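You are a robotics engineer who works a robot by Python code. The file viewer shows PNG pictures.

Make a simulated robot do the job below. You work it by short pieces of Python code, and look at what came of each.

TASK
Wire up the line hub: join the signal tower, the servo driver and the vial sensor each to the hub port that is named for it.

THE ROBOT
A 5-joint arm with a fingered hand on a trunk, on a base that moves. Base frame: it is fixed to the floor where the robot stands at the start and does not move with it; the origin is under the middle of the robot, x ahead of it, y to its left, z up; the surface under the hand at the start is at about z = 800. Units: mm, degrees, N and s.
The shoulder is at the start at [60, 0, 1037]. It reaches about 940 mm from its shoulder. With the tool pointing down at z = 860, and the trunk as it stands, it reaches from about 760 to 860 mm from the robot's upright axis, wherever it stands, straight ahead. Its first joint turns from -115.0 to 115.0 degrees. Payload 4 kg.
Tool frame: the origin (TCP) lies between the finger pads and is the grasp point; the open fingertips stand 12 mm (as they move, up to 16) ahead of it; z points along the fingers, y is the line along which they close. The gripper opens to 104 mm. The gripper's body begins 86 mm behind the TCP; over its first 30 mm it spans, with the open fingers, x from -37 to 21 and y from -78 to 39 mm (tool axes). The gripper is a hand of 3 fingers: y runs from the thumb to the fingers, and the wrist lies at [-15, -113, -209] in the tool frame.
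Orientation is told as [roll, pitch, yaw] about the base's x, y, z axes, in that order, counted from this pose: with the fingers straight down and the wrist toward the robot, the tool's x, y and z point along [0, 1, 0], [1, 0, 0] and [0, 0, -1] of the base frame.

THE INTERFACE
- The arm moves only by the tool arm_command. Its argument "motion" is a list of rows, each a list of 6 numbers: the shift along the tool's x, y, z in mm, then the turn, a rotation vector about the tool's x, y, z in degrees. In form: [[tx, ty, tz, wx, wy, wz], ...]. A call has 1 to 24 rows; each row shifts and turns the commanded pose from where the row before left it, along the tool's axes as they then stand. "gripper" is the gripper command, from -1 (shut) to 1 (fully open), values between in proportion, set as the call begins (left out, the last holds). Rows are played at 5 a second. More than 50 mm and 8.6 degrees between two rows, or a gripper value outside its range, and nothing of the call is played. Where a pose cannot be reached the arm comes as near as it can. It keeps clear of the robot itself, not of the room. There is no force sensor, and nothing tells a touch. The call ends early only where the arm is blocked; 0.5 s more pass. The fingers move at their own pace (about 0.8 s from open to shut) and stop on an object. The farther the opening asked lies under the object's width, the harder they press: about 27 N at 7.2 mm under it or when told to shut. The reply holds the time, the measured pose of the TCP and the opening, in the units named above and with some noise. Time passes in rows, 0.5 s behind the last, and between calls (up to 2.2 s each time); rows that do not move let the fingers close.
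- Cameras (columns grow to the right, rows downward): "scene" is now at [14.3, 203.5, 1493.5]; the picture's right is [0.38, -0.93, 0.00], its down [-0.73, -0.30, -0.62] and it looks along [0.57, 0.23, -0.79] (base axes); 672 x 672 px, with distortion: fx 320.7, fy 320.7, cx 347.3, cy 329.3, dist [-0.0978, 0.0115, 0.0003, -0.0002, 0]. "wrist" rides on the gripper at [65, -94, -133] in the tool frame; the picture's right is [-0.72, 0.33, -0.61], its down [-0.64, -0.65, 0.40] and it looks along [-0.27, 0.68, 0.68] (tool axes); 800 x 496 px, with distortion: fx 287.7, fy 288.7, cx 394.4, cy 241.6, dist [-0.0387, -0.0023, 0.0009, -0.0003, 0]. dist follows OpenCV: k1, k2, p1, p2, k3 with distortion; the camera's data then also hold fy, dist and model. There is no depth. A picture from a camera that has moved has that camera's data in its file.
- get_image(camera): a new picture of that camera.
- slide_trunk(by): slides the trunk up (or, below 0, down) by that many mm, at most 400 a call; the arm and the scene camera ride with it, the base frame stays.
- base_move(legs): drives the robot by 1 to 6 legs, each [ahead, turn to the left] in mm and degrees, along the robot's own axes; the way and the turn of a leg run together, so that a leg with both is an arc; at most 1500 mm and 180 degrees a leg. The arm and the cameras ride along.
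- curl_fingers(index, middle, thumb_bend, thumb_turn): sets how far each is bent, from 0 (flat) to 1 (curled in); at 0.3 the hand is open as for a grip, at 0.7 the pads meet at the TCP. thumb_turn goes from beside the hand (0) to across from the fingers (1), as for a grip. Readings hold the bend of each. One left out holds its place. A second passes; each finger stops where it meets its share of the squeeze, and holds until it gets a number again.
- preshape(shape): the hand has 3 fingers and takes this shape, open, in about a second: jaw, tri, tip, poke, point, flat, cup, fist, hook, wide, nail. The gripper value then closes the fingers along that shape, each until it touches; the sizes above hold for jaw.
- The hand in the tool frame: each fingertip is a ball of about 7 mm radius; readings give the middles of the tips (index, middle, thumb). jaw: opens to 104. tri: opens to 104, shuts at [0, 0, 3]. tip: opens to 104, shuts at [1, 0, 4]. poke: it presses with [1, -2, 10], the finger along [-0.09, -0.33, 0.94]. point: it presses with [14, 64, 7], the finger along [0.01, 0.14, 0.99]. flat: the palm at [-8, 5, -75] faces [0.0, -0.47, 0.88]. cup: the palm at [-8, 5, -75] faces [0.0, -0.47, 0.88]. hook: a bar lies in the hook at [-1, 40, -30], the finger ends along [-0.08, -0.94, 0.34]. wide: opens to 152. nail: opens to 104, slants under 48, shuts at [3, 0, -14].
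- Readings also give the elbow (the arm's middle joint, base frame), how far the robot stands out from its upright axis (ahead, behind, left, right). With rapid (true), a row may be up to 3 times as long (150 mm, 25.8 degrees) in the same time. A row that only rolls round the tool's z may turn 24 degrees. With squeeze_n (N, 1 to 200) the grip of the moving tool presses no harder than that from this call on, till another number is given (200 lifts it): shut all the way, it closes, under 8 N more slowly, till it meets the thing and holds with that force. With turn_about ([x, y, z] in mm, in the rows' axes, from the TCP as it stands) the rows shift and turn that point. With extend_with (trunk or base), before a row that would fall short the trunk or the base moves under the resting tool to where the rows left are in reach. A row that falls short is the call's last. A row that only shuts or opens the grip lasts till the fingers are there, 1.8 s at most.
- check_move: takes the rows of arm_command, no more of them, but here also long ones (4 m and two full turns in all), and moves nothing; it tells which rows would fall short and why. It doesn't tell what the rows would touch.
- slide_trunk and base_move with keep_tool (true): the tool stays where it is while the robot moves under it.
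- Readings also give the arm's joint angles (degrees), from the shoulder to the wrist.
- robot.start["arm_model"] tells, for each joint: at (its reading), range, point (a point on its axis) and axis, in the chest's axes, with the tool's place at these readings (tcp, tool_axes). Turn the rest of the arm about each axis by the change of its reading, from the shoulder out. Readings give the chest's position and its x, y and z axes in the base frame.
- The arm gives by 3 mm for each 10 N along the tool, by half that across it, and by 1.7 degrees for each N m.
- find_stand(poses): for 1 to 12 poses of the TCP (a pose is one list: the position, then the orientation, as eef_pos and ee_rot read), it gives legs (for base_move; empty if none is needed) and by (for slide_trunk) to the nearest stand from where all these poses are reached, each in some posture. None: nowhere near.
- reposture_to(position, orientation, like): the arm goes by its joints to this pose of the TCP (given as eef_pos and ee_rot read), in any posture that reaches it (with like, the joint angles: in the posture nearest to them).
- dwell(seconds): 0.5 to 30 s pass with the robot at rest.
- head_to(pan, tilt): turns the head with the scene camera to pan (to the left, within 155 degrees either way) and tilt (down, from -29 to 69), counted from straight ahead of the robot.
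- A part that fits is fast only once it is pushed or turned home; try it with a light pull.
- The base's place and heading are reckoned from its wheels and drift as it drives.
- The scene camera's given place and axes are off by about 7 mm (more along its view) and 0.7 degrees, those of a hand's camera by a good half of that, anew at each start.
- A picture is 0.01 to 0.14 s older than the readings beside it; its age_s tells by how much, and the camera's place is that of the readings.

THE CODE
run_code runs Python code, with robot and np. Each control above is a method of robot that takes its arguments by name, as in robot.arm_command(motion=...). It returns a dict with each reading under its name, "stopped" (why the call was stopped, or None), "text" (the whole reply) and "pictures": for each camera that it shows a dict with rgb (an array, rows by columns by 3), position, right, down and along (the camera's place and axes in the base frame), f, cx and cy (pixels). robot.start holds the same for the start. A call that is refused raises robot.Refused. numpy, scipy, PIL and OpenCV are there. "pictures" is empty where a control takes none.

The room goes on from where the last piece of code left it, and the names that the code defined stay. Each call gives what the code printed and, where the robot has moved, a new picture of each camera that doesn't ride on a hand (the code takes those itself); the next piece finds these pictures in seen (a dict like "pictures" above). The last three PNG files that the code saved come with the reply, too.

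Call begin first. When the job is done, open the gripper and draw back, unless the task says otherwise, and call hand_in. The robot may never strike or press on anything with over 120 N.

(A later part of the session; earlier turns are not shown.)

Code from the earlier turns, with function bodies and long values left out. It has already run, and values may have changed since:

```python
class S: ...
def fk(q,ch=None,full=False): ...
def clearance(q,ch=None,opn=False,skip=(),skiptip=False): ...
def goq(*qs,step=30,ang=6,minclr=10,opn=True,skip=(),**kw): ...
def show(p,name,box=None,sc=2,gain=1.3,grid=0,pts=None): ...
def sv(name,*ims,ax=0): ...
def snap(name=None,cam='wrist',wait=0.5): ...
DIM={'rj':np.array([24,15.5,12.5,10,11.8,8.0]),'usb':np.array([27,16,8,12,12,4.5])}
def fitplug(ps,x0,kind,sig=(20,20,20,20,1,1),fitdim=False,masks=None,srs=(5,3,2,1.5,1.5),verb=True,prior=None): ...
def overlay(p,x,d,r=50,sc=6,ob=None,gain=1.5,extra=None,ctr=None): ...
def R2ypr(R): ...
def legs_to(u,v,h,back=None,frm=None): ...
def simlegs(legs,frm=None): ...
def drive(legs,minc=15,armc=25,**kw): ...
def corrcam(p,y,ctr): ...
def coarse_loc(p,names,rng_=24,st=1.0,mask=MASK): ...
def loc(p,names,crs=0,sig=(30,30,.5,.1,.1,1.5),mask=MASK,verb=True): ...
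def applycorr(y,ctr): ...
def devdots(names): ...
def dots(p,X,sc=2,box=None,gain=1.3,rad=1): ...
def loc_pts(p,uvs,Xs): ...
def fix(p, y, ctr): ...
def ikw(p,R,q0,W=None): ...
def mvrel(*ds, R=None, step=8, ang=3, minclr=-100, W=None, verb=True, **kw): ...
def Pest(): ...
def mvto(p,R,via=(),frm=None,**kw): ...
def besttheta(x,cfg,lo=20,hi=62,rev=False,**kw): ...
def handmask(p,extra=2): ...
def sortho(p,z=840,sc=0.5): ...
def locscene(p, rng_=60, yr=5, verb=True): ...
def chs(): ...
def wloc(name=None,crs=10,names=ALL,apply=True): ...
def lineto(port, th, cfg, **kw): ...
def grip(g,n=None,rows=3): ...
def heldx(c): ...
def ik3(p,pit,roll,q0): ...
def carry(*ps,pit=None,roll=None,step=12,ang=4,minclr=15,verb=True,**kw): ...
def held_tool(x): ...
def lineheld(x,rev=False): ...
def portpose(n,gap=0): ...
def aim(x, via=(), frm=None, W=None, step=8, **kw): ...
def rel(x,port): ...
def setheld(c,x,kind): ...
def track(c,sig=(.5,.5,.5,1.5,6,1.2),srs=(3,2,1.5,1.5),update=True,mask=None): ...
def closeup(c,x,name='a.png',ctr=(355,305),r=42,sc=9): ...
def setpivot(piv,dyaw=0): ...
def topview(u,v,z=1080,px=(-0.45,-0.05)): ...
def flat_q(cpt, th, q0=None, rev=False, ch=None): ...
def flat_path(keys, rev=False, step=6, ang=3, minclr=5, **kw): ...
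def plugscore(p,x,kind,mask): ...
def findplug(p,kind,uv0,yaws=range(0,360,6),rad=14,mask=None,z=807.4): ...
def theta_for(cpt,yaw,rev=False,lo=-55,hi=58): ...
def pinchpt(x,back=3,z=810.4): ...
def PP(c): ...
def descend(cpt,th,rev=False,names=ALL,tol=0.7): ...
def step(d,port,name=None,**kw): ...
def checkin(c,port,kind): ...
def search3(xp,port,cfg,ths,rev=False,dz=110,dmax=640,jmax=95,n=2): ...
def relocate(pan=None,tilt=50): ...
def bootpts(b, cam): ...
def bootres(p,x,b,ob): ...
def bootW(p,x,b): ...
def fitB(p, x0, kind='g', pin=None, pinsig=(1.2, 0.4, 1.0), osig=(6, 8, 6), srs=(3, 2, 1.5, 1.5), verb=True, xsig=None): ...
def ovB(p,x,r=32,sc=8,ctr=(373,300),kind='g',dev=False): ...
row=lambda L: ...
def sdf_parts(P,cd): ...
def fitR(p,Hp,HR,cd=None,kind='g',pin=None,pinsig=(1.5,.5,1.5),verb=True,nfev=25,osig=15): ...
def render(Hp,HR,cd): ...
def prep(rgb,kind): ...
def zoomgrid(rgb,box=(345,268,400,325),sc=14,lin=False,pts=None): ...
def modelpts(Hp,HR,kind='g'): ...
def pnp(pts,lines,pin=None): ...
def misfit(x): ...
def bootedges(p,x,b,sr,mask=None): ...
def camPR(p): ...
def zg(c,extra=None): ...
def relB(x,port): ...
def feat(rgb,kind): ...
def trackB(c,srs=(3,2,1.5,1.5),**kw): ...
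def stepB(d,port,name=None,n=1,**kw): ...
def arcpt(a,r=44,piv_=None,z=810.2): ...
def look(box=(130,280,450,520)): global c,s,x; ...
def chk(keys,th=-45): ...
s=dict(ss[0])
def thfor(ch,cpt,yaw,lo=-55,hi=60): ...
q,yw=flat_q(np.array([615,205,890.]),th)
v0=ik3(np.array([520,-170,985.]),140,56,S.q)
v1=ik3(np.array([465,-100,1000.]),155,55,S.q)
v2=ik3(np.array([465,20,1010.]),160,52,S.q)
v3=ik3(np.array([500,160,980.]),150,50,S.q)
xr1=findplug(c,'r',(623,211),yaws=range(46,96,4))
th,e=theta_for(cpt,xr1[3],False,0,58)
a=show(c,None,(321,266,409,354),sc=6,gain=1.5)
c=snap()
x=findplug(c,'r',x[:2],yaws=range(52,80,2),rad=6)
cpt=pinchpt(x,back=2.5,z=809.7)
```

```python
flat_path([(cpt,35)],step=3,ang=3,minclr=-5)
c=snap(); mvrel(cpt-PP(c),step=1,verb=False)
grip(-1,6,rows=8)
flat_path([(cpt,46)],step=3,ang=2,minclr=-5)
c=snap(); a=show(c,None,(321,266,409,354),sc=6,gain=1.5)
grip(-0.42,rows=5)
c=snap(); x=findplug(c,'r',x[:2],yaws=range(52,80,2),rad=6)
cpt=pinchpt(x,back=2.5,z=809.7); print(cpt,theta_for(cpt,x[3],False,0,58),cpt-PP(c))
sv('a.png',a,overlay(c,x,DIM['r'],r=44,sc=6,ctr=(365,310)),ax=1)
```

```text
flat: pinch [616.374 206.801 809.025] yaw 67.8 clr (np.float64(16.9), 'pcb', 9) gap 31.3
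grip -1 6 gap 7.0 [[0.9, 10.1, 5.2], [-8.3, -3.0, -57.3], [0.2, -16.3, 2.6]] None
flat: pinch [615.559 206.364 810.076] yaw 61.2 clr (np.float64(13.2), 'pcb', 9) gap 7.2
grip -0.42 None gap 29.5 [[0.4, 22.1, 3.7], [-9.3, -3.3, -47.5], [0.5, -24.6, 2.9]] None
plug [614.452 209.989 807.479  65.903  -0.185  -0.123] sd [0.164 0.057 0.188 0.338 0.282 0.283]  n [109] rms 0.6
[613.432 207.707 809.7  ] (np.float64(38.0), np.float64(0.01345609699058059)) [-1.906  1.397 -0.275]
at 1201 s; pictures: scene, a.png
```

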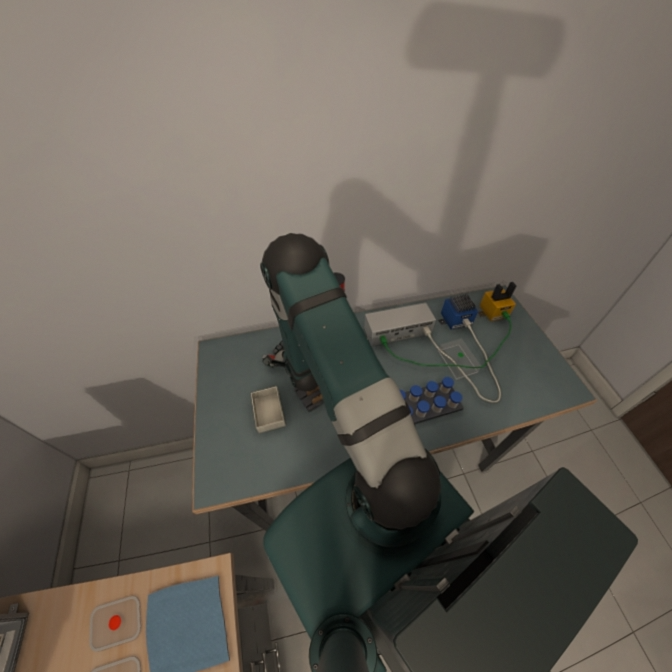

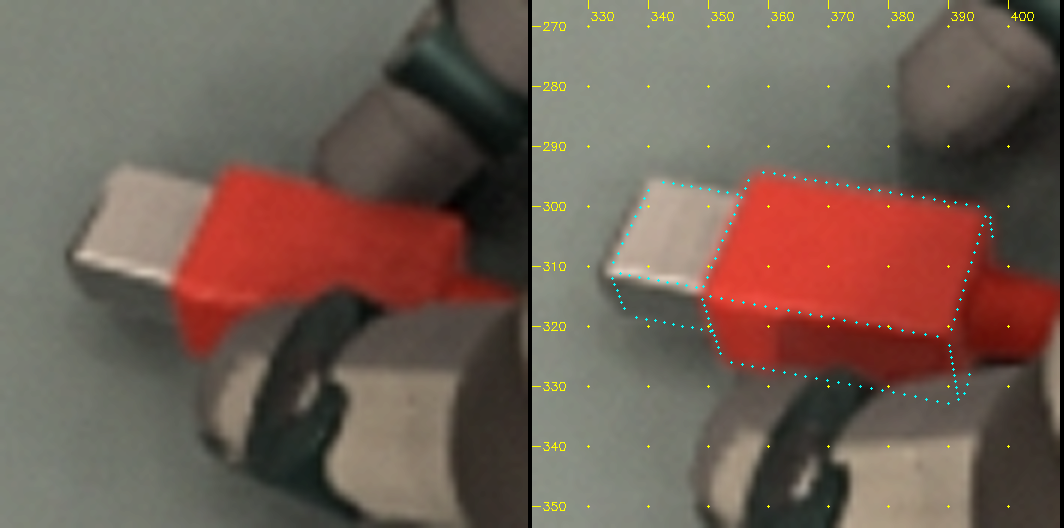

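```python
flat_path([(cpt,43)],step=3,ang=3,minclr=-5)
c=snap(); mvrel(cpt-PP(c),step=1,verb=False)
c=snap(); x0,_,_=fitplug([c],x,'r',sig=(3,3,.15,8,.3,.3),masks=[handmask(c)],srs=(3,2,1.5,1.5)); print(pinchpt(x0,back=2.5,z=809.7)-PP(c))
grip(-1,6,rows=8); grip(-1,20,rows=3)
c=snap(); S.th=43; S.cfg='A'
x,_,_=fitplug([c],x0,'r',sig=(3,3,.15,8,.3,.3),masks=[handmask(c)],srs=(4,3,2,1.5,1.5)); setheld(c,x,'r')
closeup(c,x,'a.png',ctr=(365,310),r=44,sc=9)
q=S.q.copy()
for p,pit in [((590,205,900),127),((560,195,1000),130),((530,180,1100),135),((520,170,1160),135),((520,60,1170),138),((520,-60,1130),135),((500,-180,1050),130),((450,-260,980),130)]:
    try: q=ik3(np.array(p,float),pit,57,q); print(p,q.round(0),clearance(q,skiptip=True),R2ypr(fk(q)[1]@S.HR).round(0))
    except Exception as e: print(p,e)
```

```text
flat: pinch [613.795 208.357 809.855] yaw 63.0 clr (np.float64(15.9), 'pcb', 9) gap 29.5
plug [614.138 209.956 807.499  65.769  -0.261  -0.245] sd [0.124 0.054 0.144 0.341 0.288 0.282]  n [113] rms 0.58
[ 0.551 -0.18   0.829]
grip -1 6 gap 10.7 [[0.0, 12.7, 4.3], [-8.1, -2.7, -51.5], [0.1, -14.5, 3.0]] None
grip -1 20 gap 10.8 [[0.8, 12.2, 4.0], [-8.1, -2.9, -56.5], [0.1, -14.5, 3.0]] None
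plug [612.982 210.348 807.551  66.756  -0.401  -0.336] sd [0.141 0.06  0.148 0.369 0.289 0.296]  n [90] rms 0.67
held [ 0.143 -1.18   6.05 ] rel to nominal [ 3.997 -0.067 -0.371] pinch in plug [-1.511  0.062  2.077]
(590, 205, 900) [  5.  37. 134. -45.  57.] (np.float64(87.9), 'tower', 8) [68.  1.  1.]
(560, 195, 1000) [  5.  15. 141. -26.  57.] (np.float64(92.6), 'tower', 8) [68.  3.  3.]
(530, 180, 1100) [  6.  -7. 140.   2.  57.] (np.float64(122.2), 'tower', 6) [67.  6.  7.]
(520, 170, 1160) [  7. -15. 137.  14.  57.] (np.float64(155.2), 'tower', 6) [66.  6.  7.]
(520, 60, 1170) ik3 [ 21.896 -19.273 136.496  20.776  57.   ] [ 0. -0. -0.]
(520, -60, 1130) [ 38. -15. 142.   8.  57.] (np.float64(131.6), 'tower', 6) [35.  6.  7.]
(500, -180, 1050) [ 54.   1. 147. -17.  57.] (np.float64(177.2), 'tower', 2) [19.  3.  3.]
(450, -260, 980) [ 66.  15. 147. -32.  57.] (np.float64(131.1), 'vials', 6) [6. 3. 3.]
at 1207 s; pictures: scene, a.png
```

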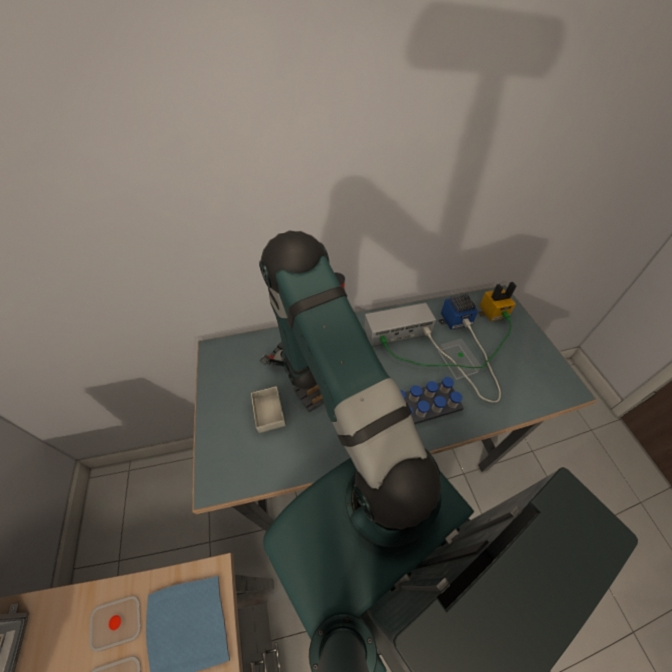

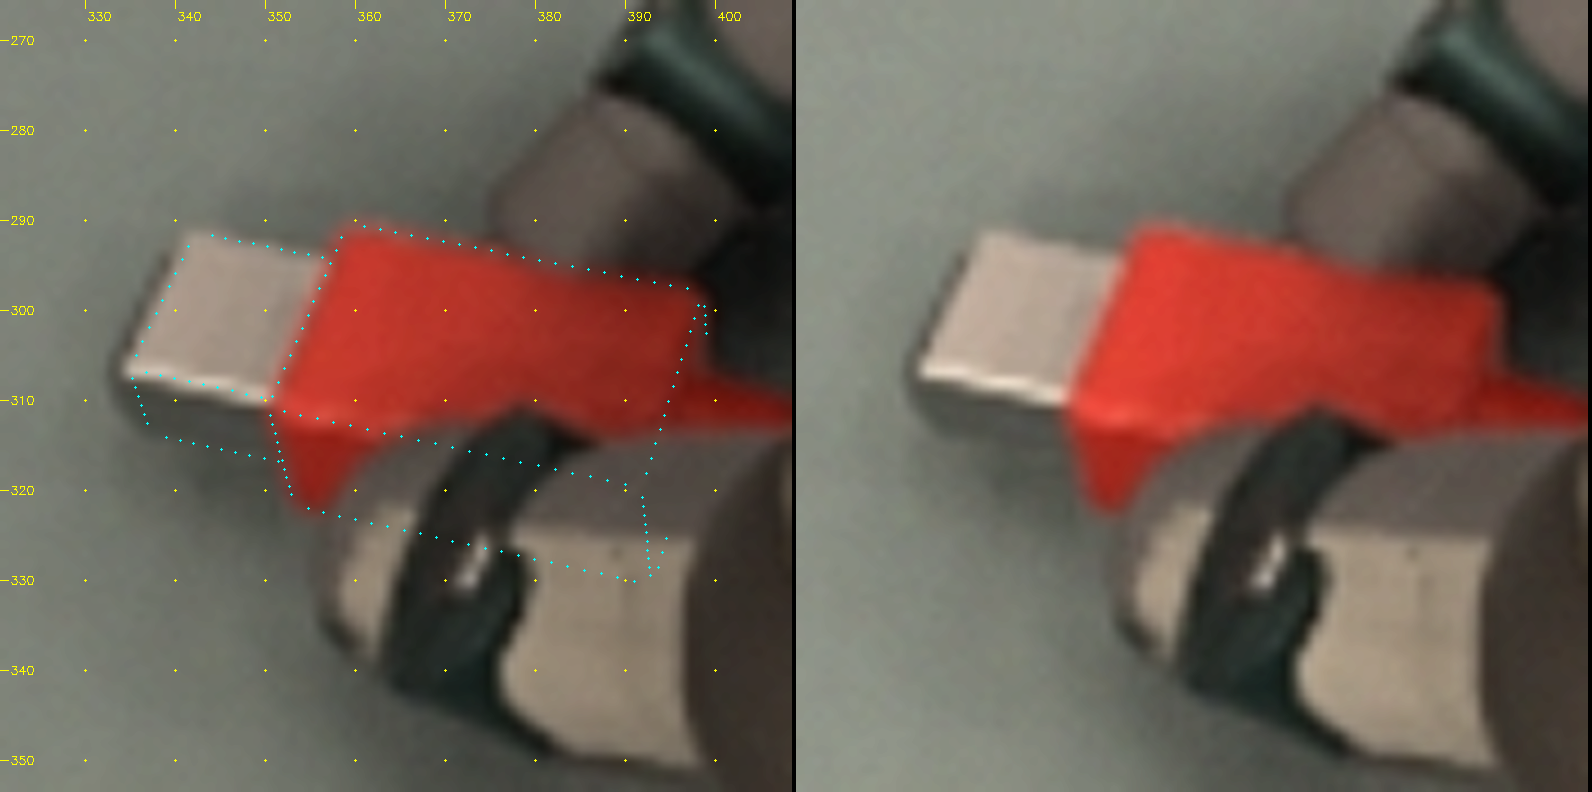

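```python
def lookA(box=(150,250,470,490)):
    global c,s,x
    c=snap(); x=track(c,sig=(.7,.7,.7,2,15,2)); a=show(c,None,sc=1); b=overlay(c,x,DIM['r'],r=41,sc=6,ctr=(365,308)); sv('b.png',a,np.pad(np.array(b),((0,496-np.array(b).shape[0]),(0,0),(0,0))),ax=1)
    s=snap(cam='scene',wait=0); show(s,'s.png',box,sc=4,gain=1.5)
carry((612,215,850),(600,240,930),(585,250,1020),pit=128,step=10,ang=3,minclr=5)
lookA()
```

```text
carry p [ 583.803  249.527 1021.   ] q [ -0.1  16.4 134.3 -22.7  57.3] clr (np.float64(27.1), 'pcb', 9) gap 10.8
held x [ 584.87  254.71 1015.5    71.5    -0.08   -0.79] change [ 0.38  0.23 -0.45 -0.94 -1.32 -2.27] pivot 1.5 off prior [ 0.4  0.2 -0.5 -0.9  0.2 -2.2]
at 1214 s; pictures: scene, b.png, s.png
```

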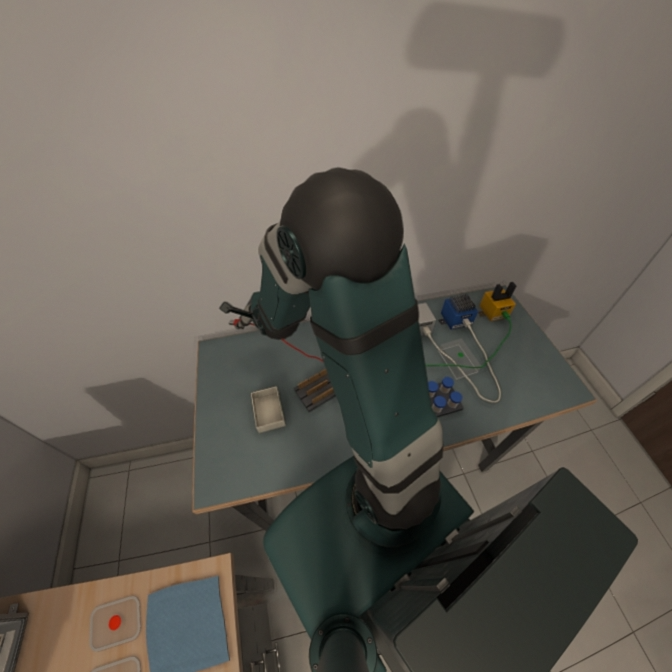

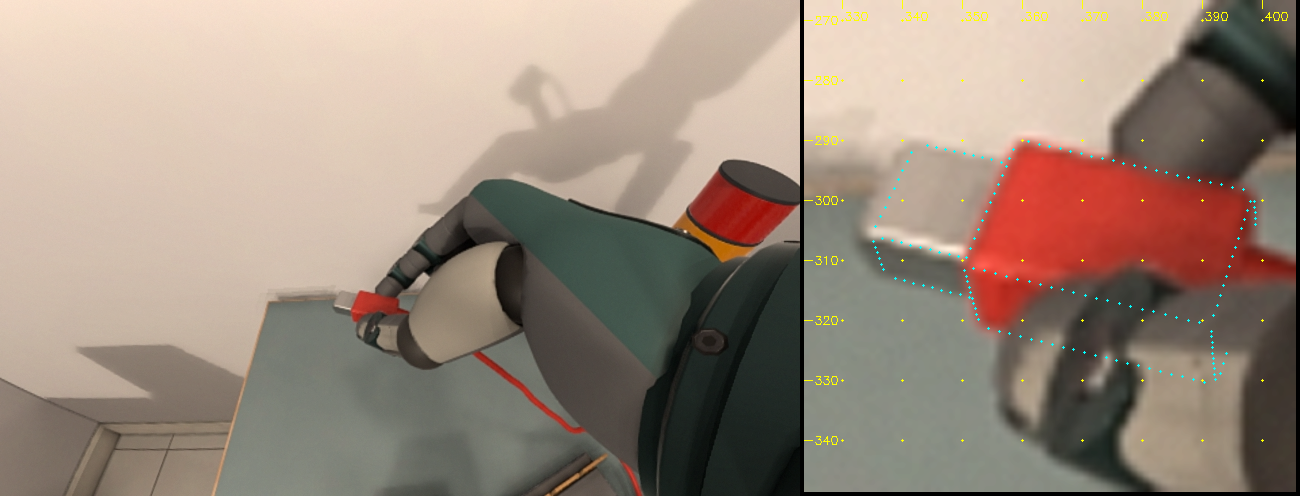

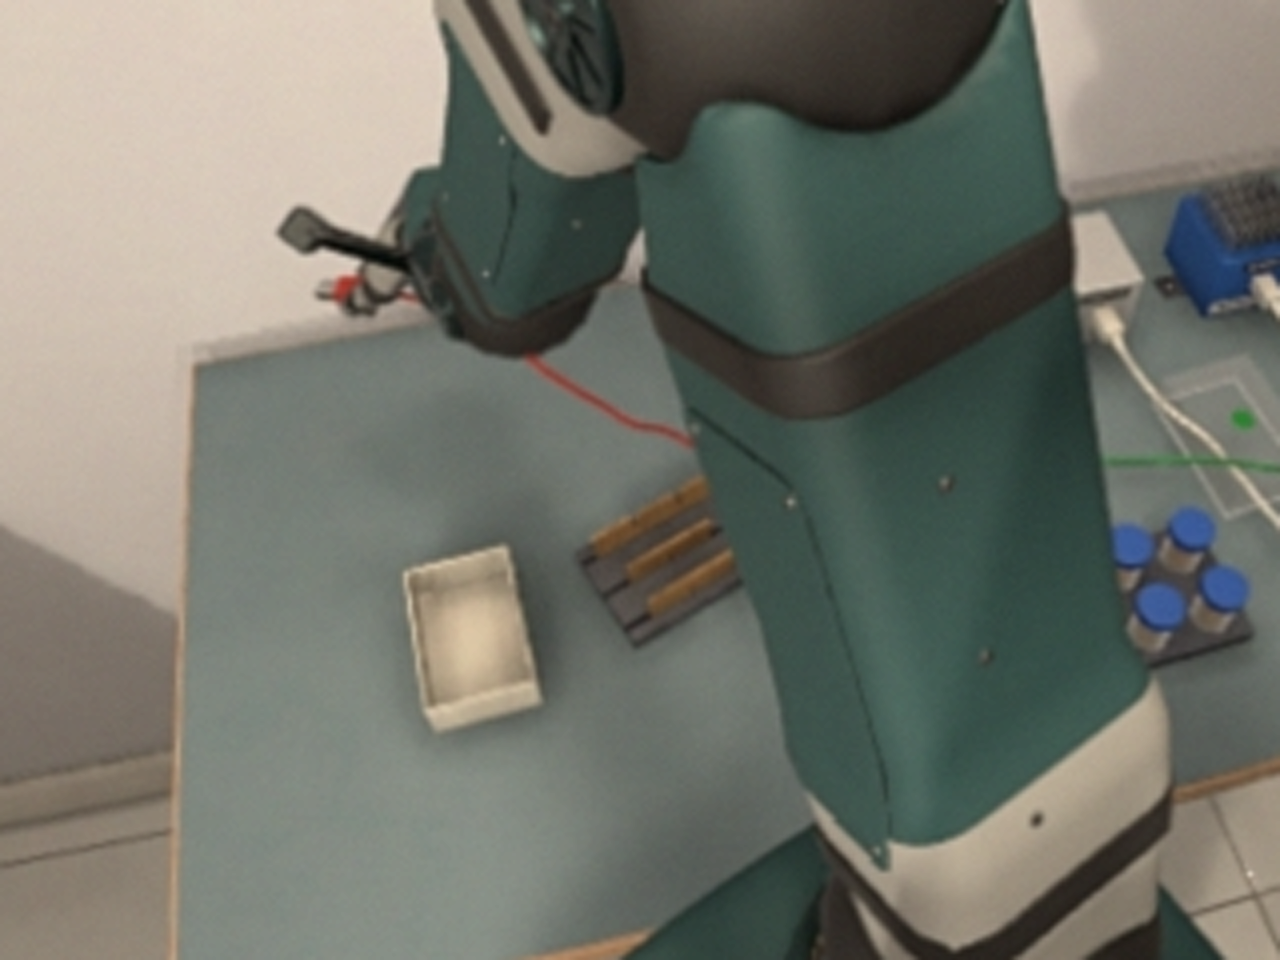

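```python
carry((565,200,1115),(548,80,1150),(540,-50,1140),pit=132,step=12,ang=3,minclr=30)
lookA()
```

```text
carry p [ 540.901  -49.877 1143.   ] q [ 36.2 -13.4 139.6   5.9  57.4] clr (np.float64(102.0), 'tower', 6) gap 10.0
held x [ 544.81  -46.78 1137.69   34.99   -1.9     3.13] change [ 0.59  0.14 -0.18 -0.21 -4.44  0.74] pivot 6.2 off prior [ 0.8 -0.  -0.8 -0.7  0.4 -1.1]
at 1222 s; pictures: scene, b.png, s.png
```

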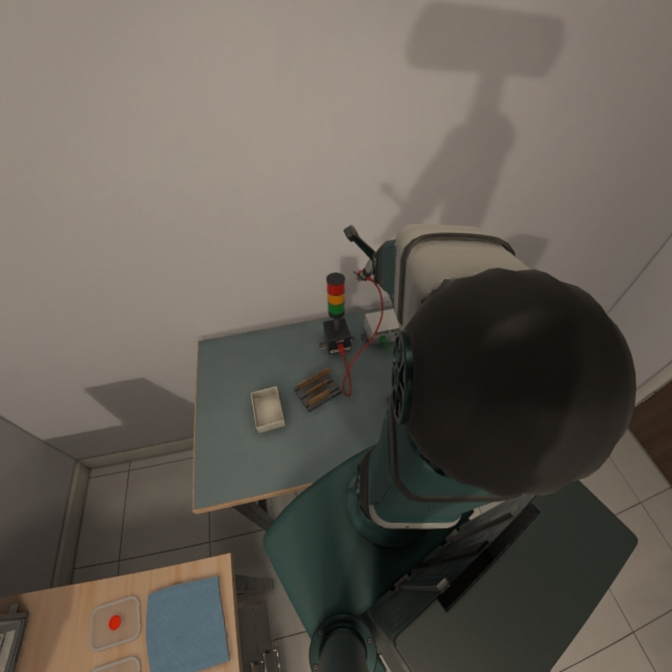

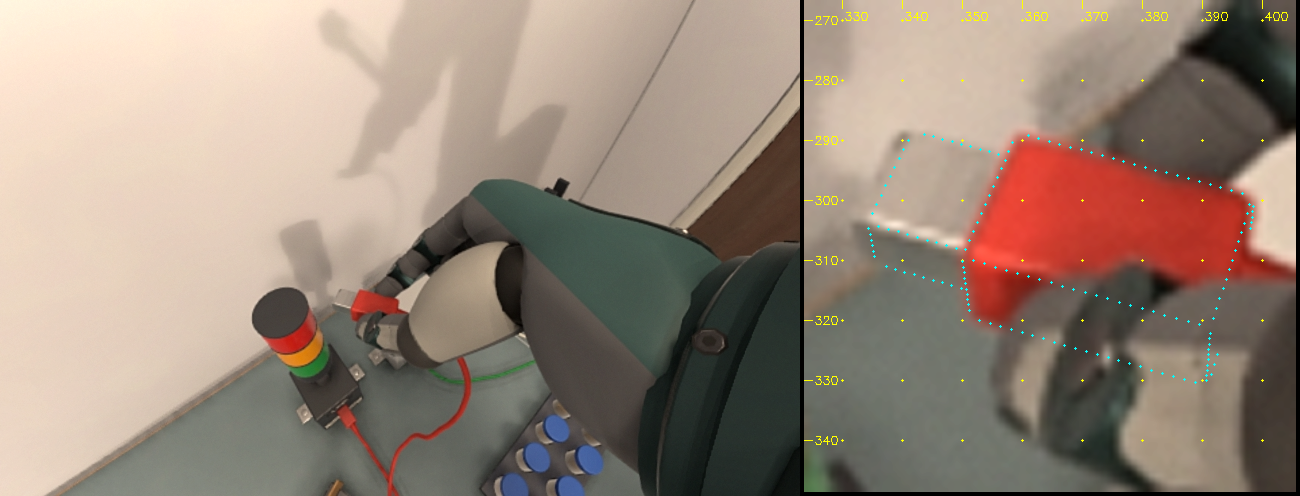

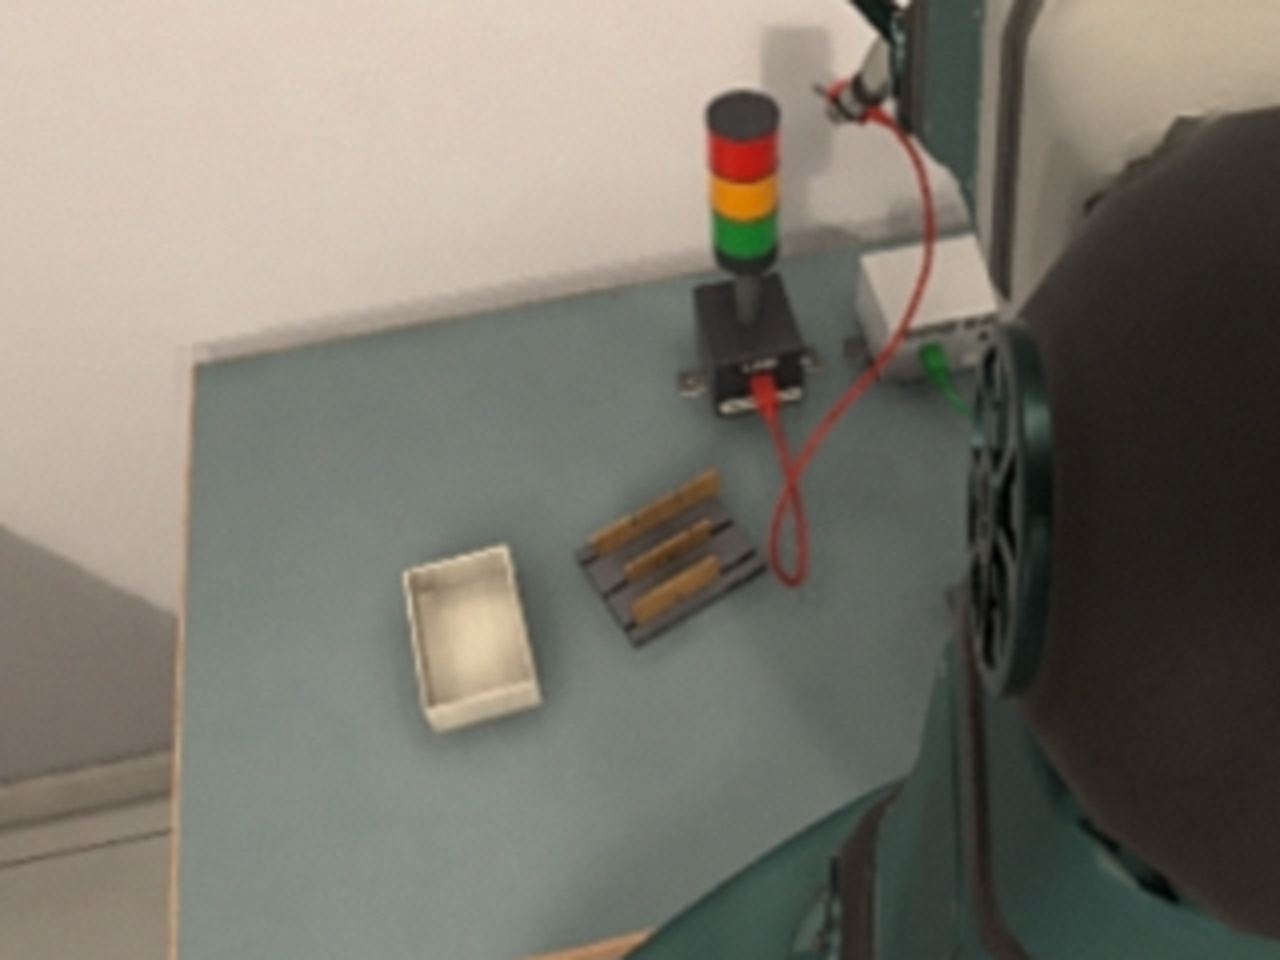

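```python
carry((520,-180,1110),(470,-290,1040),pit=130,step=12,ang=3,minclr=30)
lookA()
```

```text
carry p [ 468.595 -289.929 1039.6  ] q [ 66.9   7.9 140.3 -18.3  57.1] clr (np.float64(129.6), 'tower', 6) gap 10.6
held x [ 474.04 -288.22 1035.3     2.56   -5.31    3.38] change [ 0.44  0.42  0.78 -2.   -2.12  2.09] pivot 8.7 off prior [ 1.1 -0.  -0.1 -2.6  0.8  1.1]
at 1228 s; pictures: scene, b.png, s.png
```

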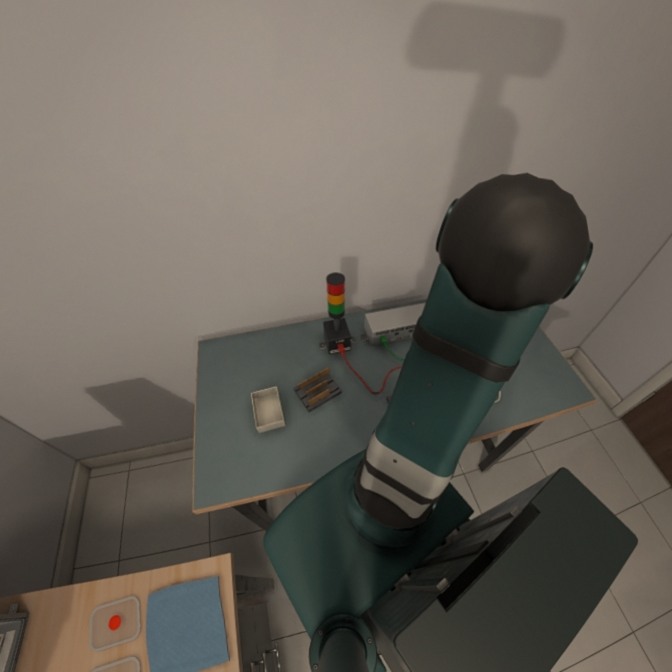

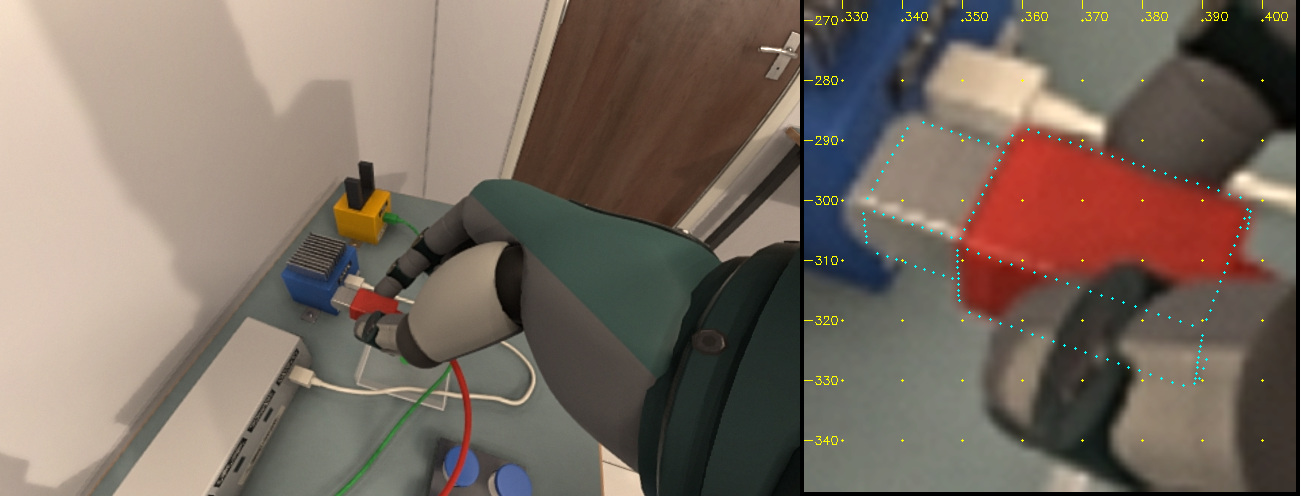

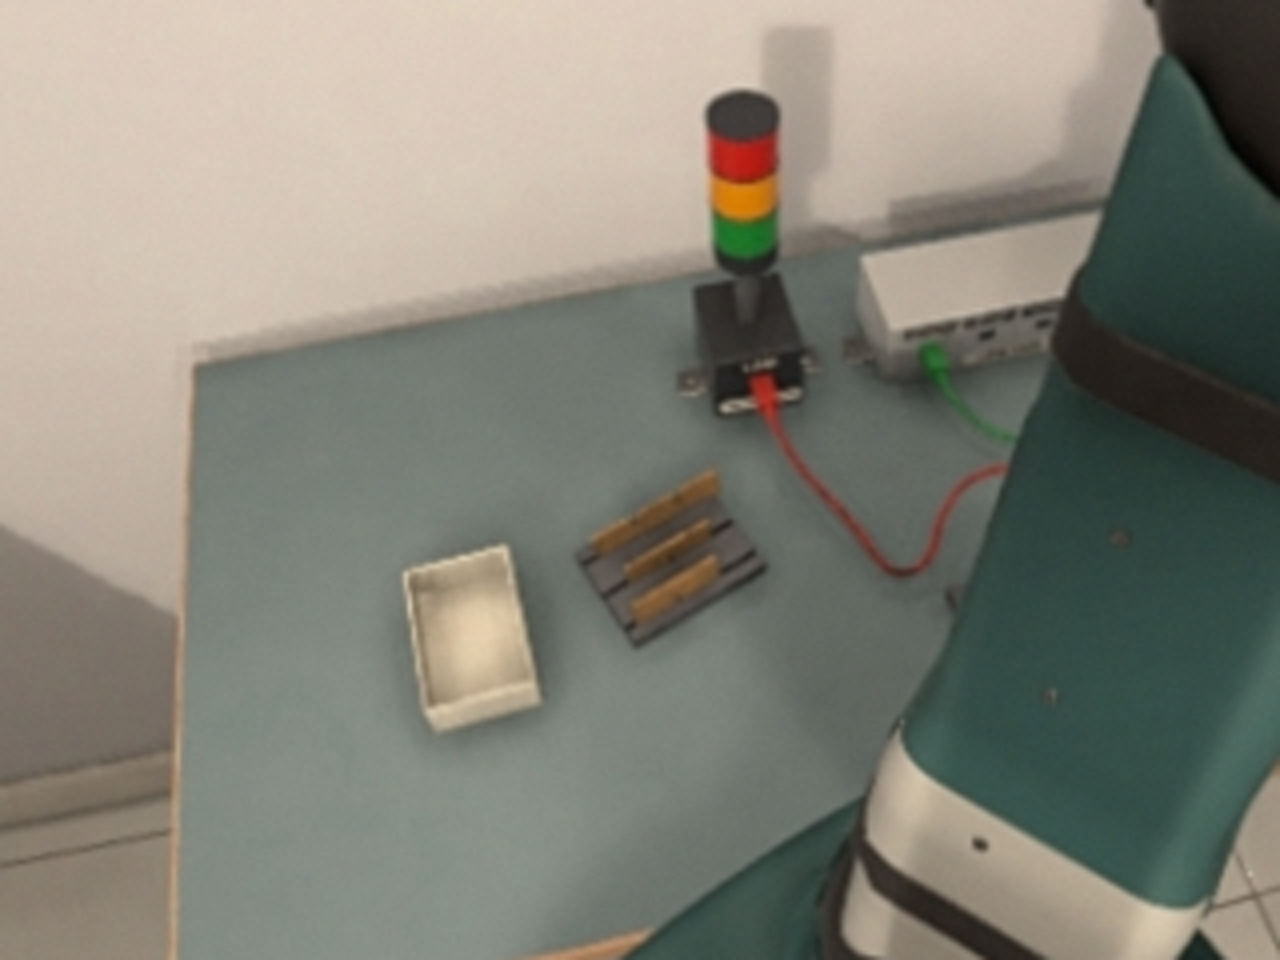

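```python
c=wloc(crs=4); L=lineto('hTOWER',43,'A'); print(L)
drive([[L[0],0]],minc=15,armc=25)
carry((580,-240,990),(585,-235,930),pit=130,step=10,ang=3,minclr=20)
c=wloc(crs=6); print(lineto('hTOWER',43,'A'))
lookA((150,280,470,520))
```

```text
loc [ 0.848  1.243 -0.107 -0.028  0.015 -0.305] sd [0.39 0.41 0.41 0.09 0.1  0.11] n [108, 15, 0, 0] rms 0.45
base now [57.269 13.856 20.287]
(np.float64(131.31205210883758), np.float64(268.2424420271177), array([180.435,  59.386]), np.float64(32.82021081274638))
legs [[131.3, 0.0]] base clr 33 arm clr (np.float64(142.6), 'wall', 0)
stopped None base [180.368  58.466  20.187] want [180.435  59.386  20.287]
carry p [ 584.186 -236.904  930.7  ] q [ 66.9  27.9 141.9 -39.9  57.2] clr (np.float64(73.0), 'hub', 6) gap 10.6
loc [ 3.145  1.602  0.    -0.013  0.006  0.656] sd [0.42 0.15 0.5  0.1  0.1  0.77] n [47, 0, 0, 0] rms 0.37
base now [178.794  54.423  20.844]
(np.float64(4.67490991086343), np.float64(264.5066150535681), array([183.163,  56.086]), np.float64(36.25226388249547))
held x [ 592.08 -232.97  926.79    4.14  -10.31    1.61] change [ 0.02  0.26  0.29  1.37 -4.95 -1.88] pivot 12.9 off prior [ 1.   0.3  0.1 -1.   0.1 -0.5]
at 1234 s; pictures: scene, b.png, s.png
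```

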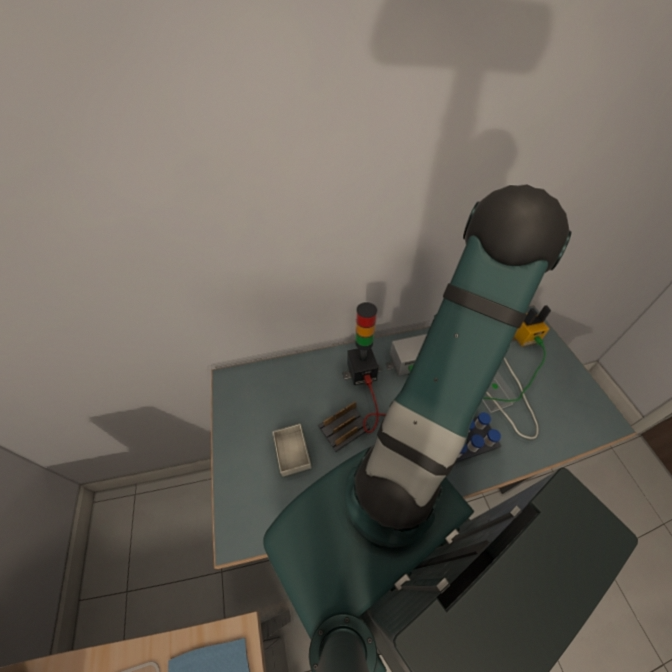

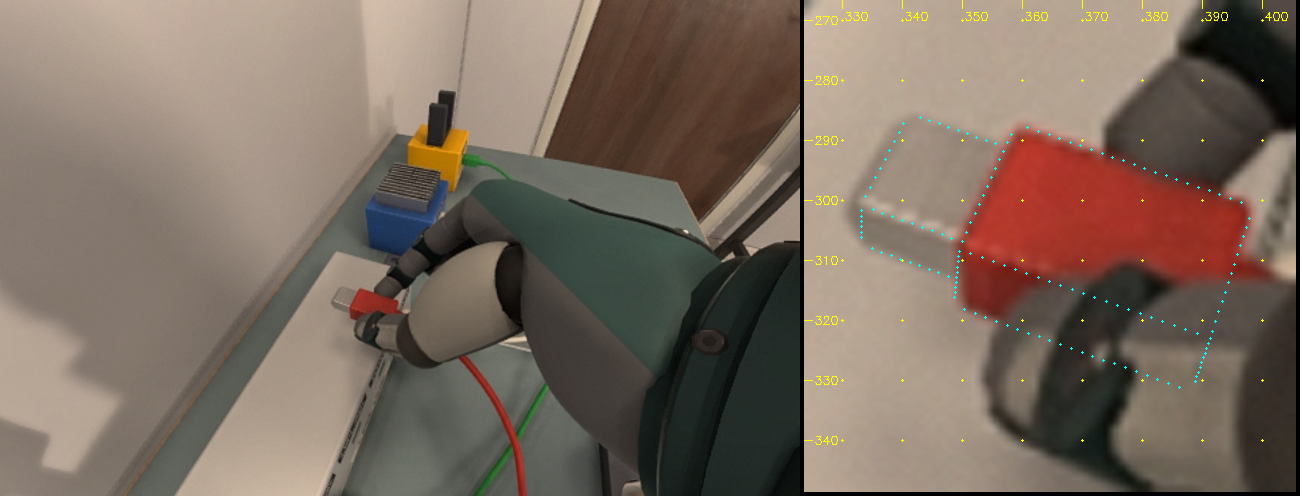

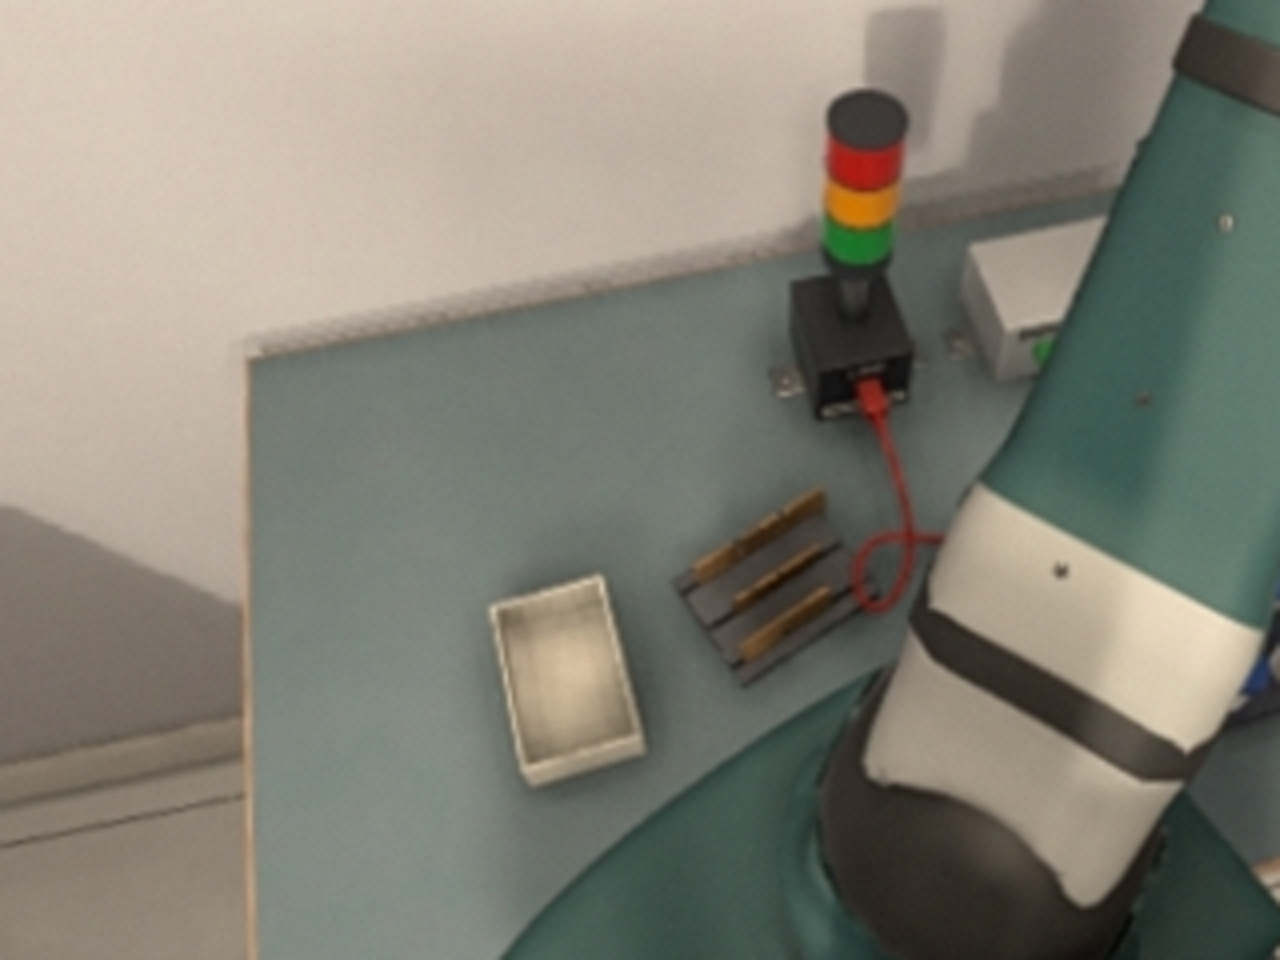

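```python
grip(-1,10,rows=2)
flat_path([((603,-234,910),44),((615,-232,892),45)],step=6,ang=2,minclr=5)
c=snap(); x=track(c,sig=(.7,.7,.7,2,15,2)); ims=[]
for z in (885,881.5,879.3):
    mvrel(np.array([616,-232,z])-PP(c),step=1.2,verb=False)
    c=snap(); x=track(c,sig=(.7,.7,.7,2,15,2)); print('pinch',PP(c)); ims.append(overlay(c,x,DIM['r'],r=42,sc=6,ctr=(365,305)))
sv('a.png',*ims,ax=1)
```

```text
grip -1 10 gap 10.9 [[0.8, 12.0, 4.1], [-9.2, -2.1, -57.7], [1.5, -14.0, 2.9]] None
flat: pinch [ 615.049 -231.842  891.302] yaw 3.2 clr (np.float64(33.0), 'hub', 6) gap 11.3
held x [ 618.43 -230.04  891.24    8.95  -16.8    -1.87] change [-0.19 -0.12  0.04  2.65 -1.84  0.05] pivot 15.0 off prior [ 0.7  0.2  0.1  1.5  0.3 -0.2]
held x [ 618.6  -230.64  884.02    9.35  -16.91   -1.08] change [-0.03  0.11  0.08  0.44 -0.17  0.81] pivot 14.7 off prior [ 0.7  0.3  0.2  2.  -0.2  0.6]
pinch [ 615.266 -232.028  884.711]
held x [ 619.49 -230.88  881.39    9.09  -16.04   -1.  ] change [-0.07 -0.08 -0.01 -0.28  0.86  0.05] pivot 14.5 off prior [0.6 0.2 0.2 1.7 0.4 0.6]
pinch [ 616.238 -232.197  882.09 ]
held x [ 618.51 -231.16  877.73    5.69   -3.5    -0.88] change [-0.12 -0.53 -0.67 -3.4  12.57  0.11] pivot 4.5 off prior [ 0.8 -0.3 -0.1 -1.5  3.1  0. ]
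pinch [ 615.376 -231.943  879.095]
at 1243 s; pictures: scene, a.png
```

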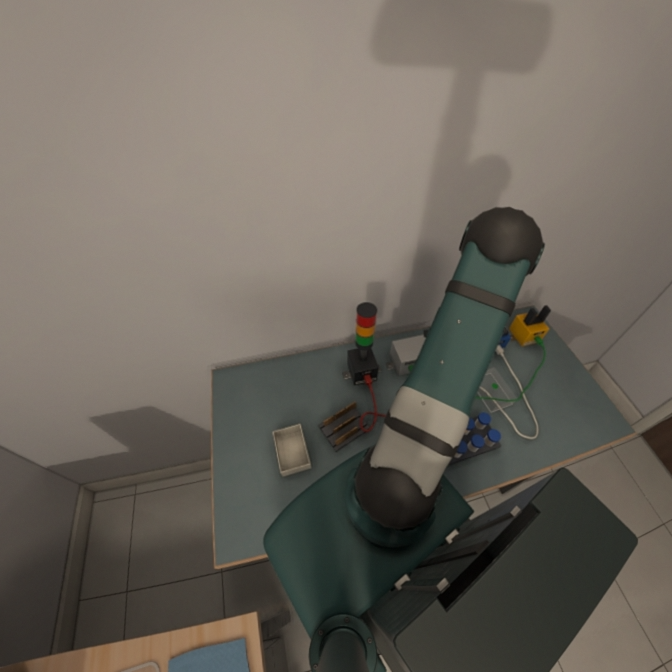

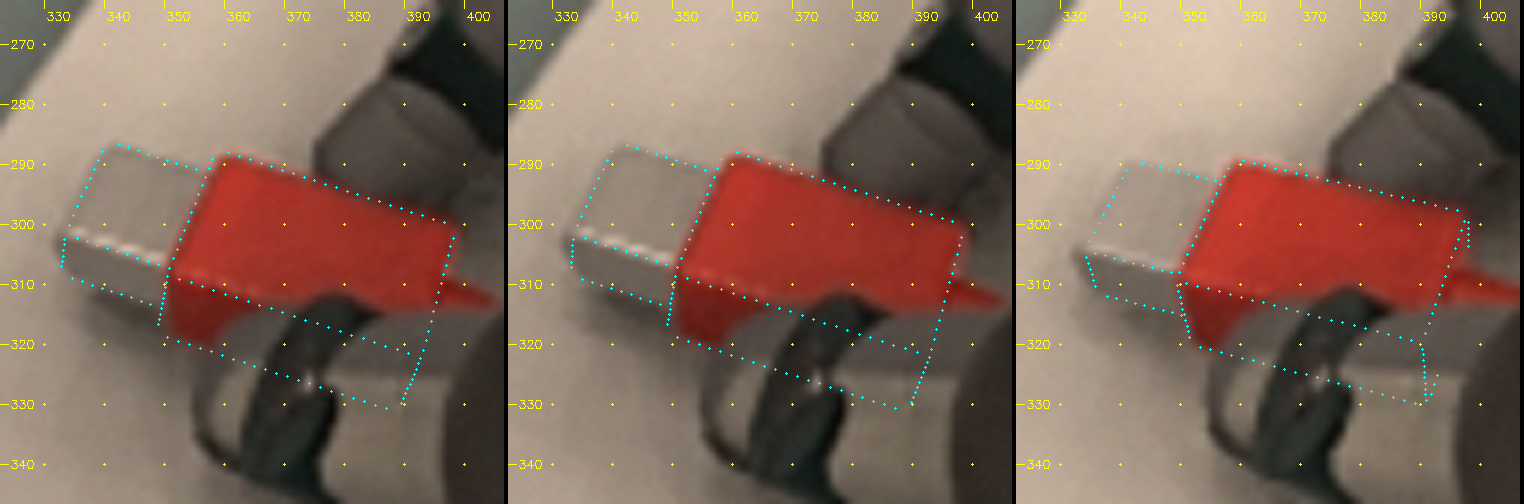

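```python
mvrel([0,0,-1.3],step=0.7,verb=False)
c=snap(); x=track(c,sig=(.7,.7,.7,2,15,2)); a=overlay(c,x,DIM['r'],r=42,sc=8,ctr=(365,305)); print(PP(c))
grip(-1,22,rows=3)
c=snap(); S.th=45
x,_,_=fitplug([c],np.r_[x[:2],877.0,x[3],0,0],'r',sig=(2,2,.5,8,.7,.5),masks=[handmask(c)],srs=(3,2,1.5,1.5)); setheld(c,x,'r')
sv('a.png',a,overlay(c,x,DIM['r'],r=42,sc=8,ctr=(365,305)),ax=1)
print(misfit(portpose('hTOWER',5)),lineheld(portpose('hTOWER',3)))
```

```text
held x [ 618.35 -230.96  877.41    6.88   -5.58    0.09] change [-0.15 -0.08 -0.08  1.15 -2.04  0.99] pivot 3.2 off prior [ 0.7 -0.4 -0.2 -0.4 -0.3  0.9]
[ 615.358 -231.664  878.85 ]
grip -1 22 gap 10.7 [[1.6, 12.4, 3.9], [-7.9, -2.6, -58.2], [1.5, -13.3, 3.3]] None
plug [ 618.891 -230.738  876.728    4.753   -0.269   -0.168] sd [0.216 0.268 0.396 0.537 0.609 0.458]  n [78] rms 0.6
held [0.926 0.043 6.972] rel to nominal [ 1.5   -0.247 -0.131] pinch in plug [-1.917  0.537  2.835]
(array([ 0.2, -0.2,  0.4]), array([ 68.3,  49.6, 140.2, -65.1,  59.2])) (np.float64(6.525109817980572), np.float64(257.7164789933852), array([184.693,  56.847]), np.float64(34.743532225446586))
at 1246 s; pictures: scene, a.png
```

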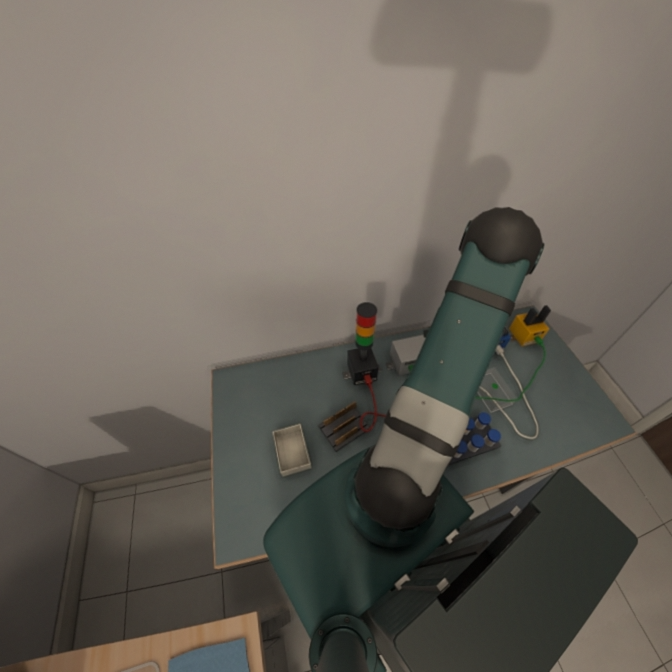

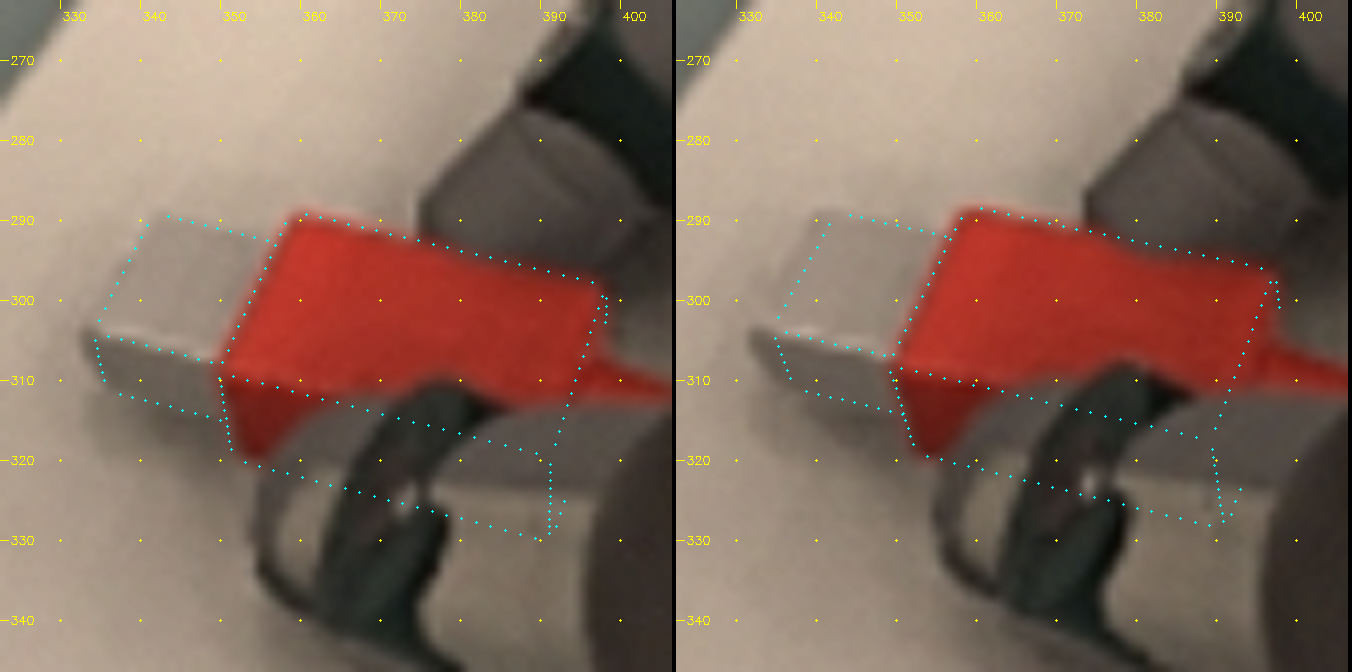

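```python
mvrel([0,0,9],step=2,verb=False)
c=snap(); x=track(c,sig=(.5,.5,.5,.8,6,1))
aim(portpose('hTOWER',28)+[0,0,14,0,0,0],via=[c['P']+[-66,0,0]],frm=c,step=6,minclr=5)
c=wloc(crs=6); c=wloc(crs=2); x=track(c,sig=(.5,.5,.5,.8,6,1)); rel(x,'hTOWER')
closeup(c,x,'a.png',ctr=(350,300),r=44,sc=9); show(c,'b.png',sc=1.5)
```

```text
held x [ 618.49 -231.14  883.34    5.26   -2.43   -0.42] change [-0.57  0.49 -0.17  0.53 -2.2  -0.27] pivot 2.2 off prior [-0.7  0.5 -0.3  0.5 -0.  -0.2]
aim misfit (roll,pitch,yaw) [-0.  0. -0.] q [ 70.6  45.  143.9 -62.7  56.9]
mv [-68.831   1.519 -28.873] rot err [-0.  0.  0.] clr (np.float64(27.2), 'hub', 6) p [ 543.481 -230.198  859.4  ] gap 12.1
loc [ 0.186 -0.488 -0.19  -0.015 -0.047 -0.187] sd [0.11 0.07 0.19 0.09 0.08 0.06] n [219, 13, 0, 0] rms 0.34
base now [179.912  55.127  20.657]
loc [-0.01  -0.007 -0.158 -0.004 -0.044  0.012] sd [0.11 0.06 0.19 0.09 0.08 0.06] n [218, 12, 0, 0] rms 0.31
base now [179.845  55.047  20.668]
held x [ 550.16 -230.35  855.04   -0.47   -3.32   -0.57] change [ 0.7  -0.1  -0.23 -0.64 -3.27 -0.46] pivot 5.4 off prior [-0.1  0.5 -0.6 -0.1 -0.  -0.6]
nose(8mm) to port [-19.39  -0.61  15.99] ypr [-0.8 -3.3 -0.6]
at 1252 s; pictures: scene, a.png, b.png
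```

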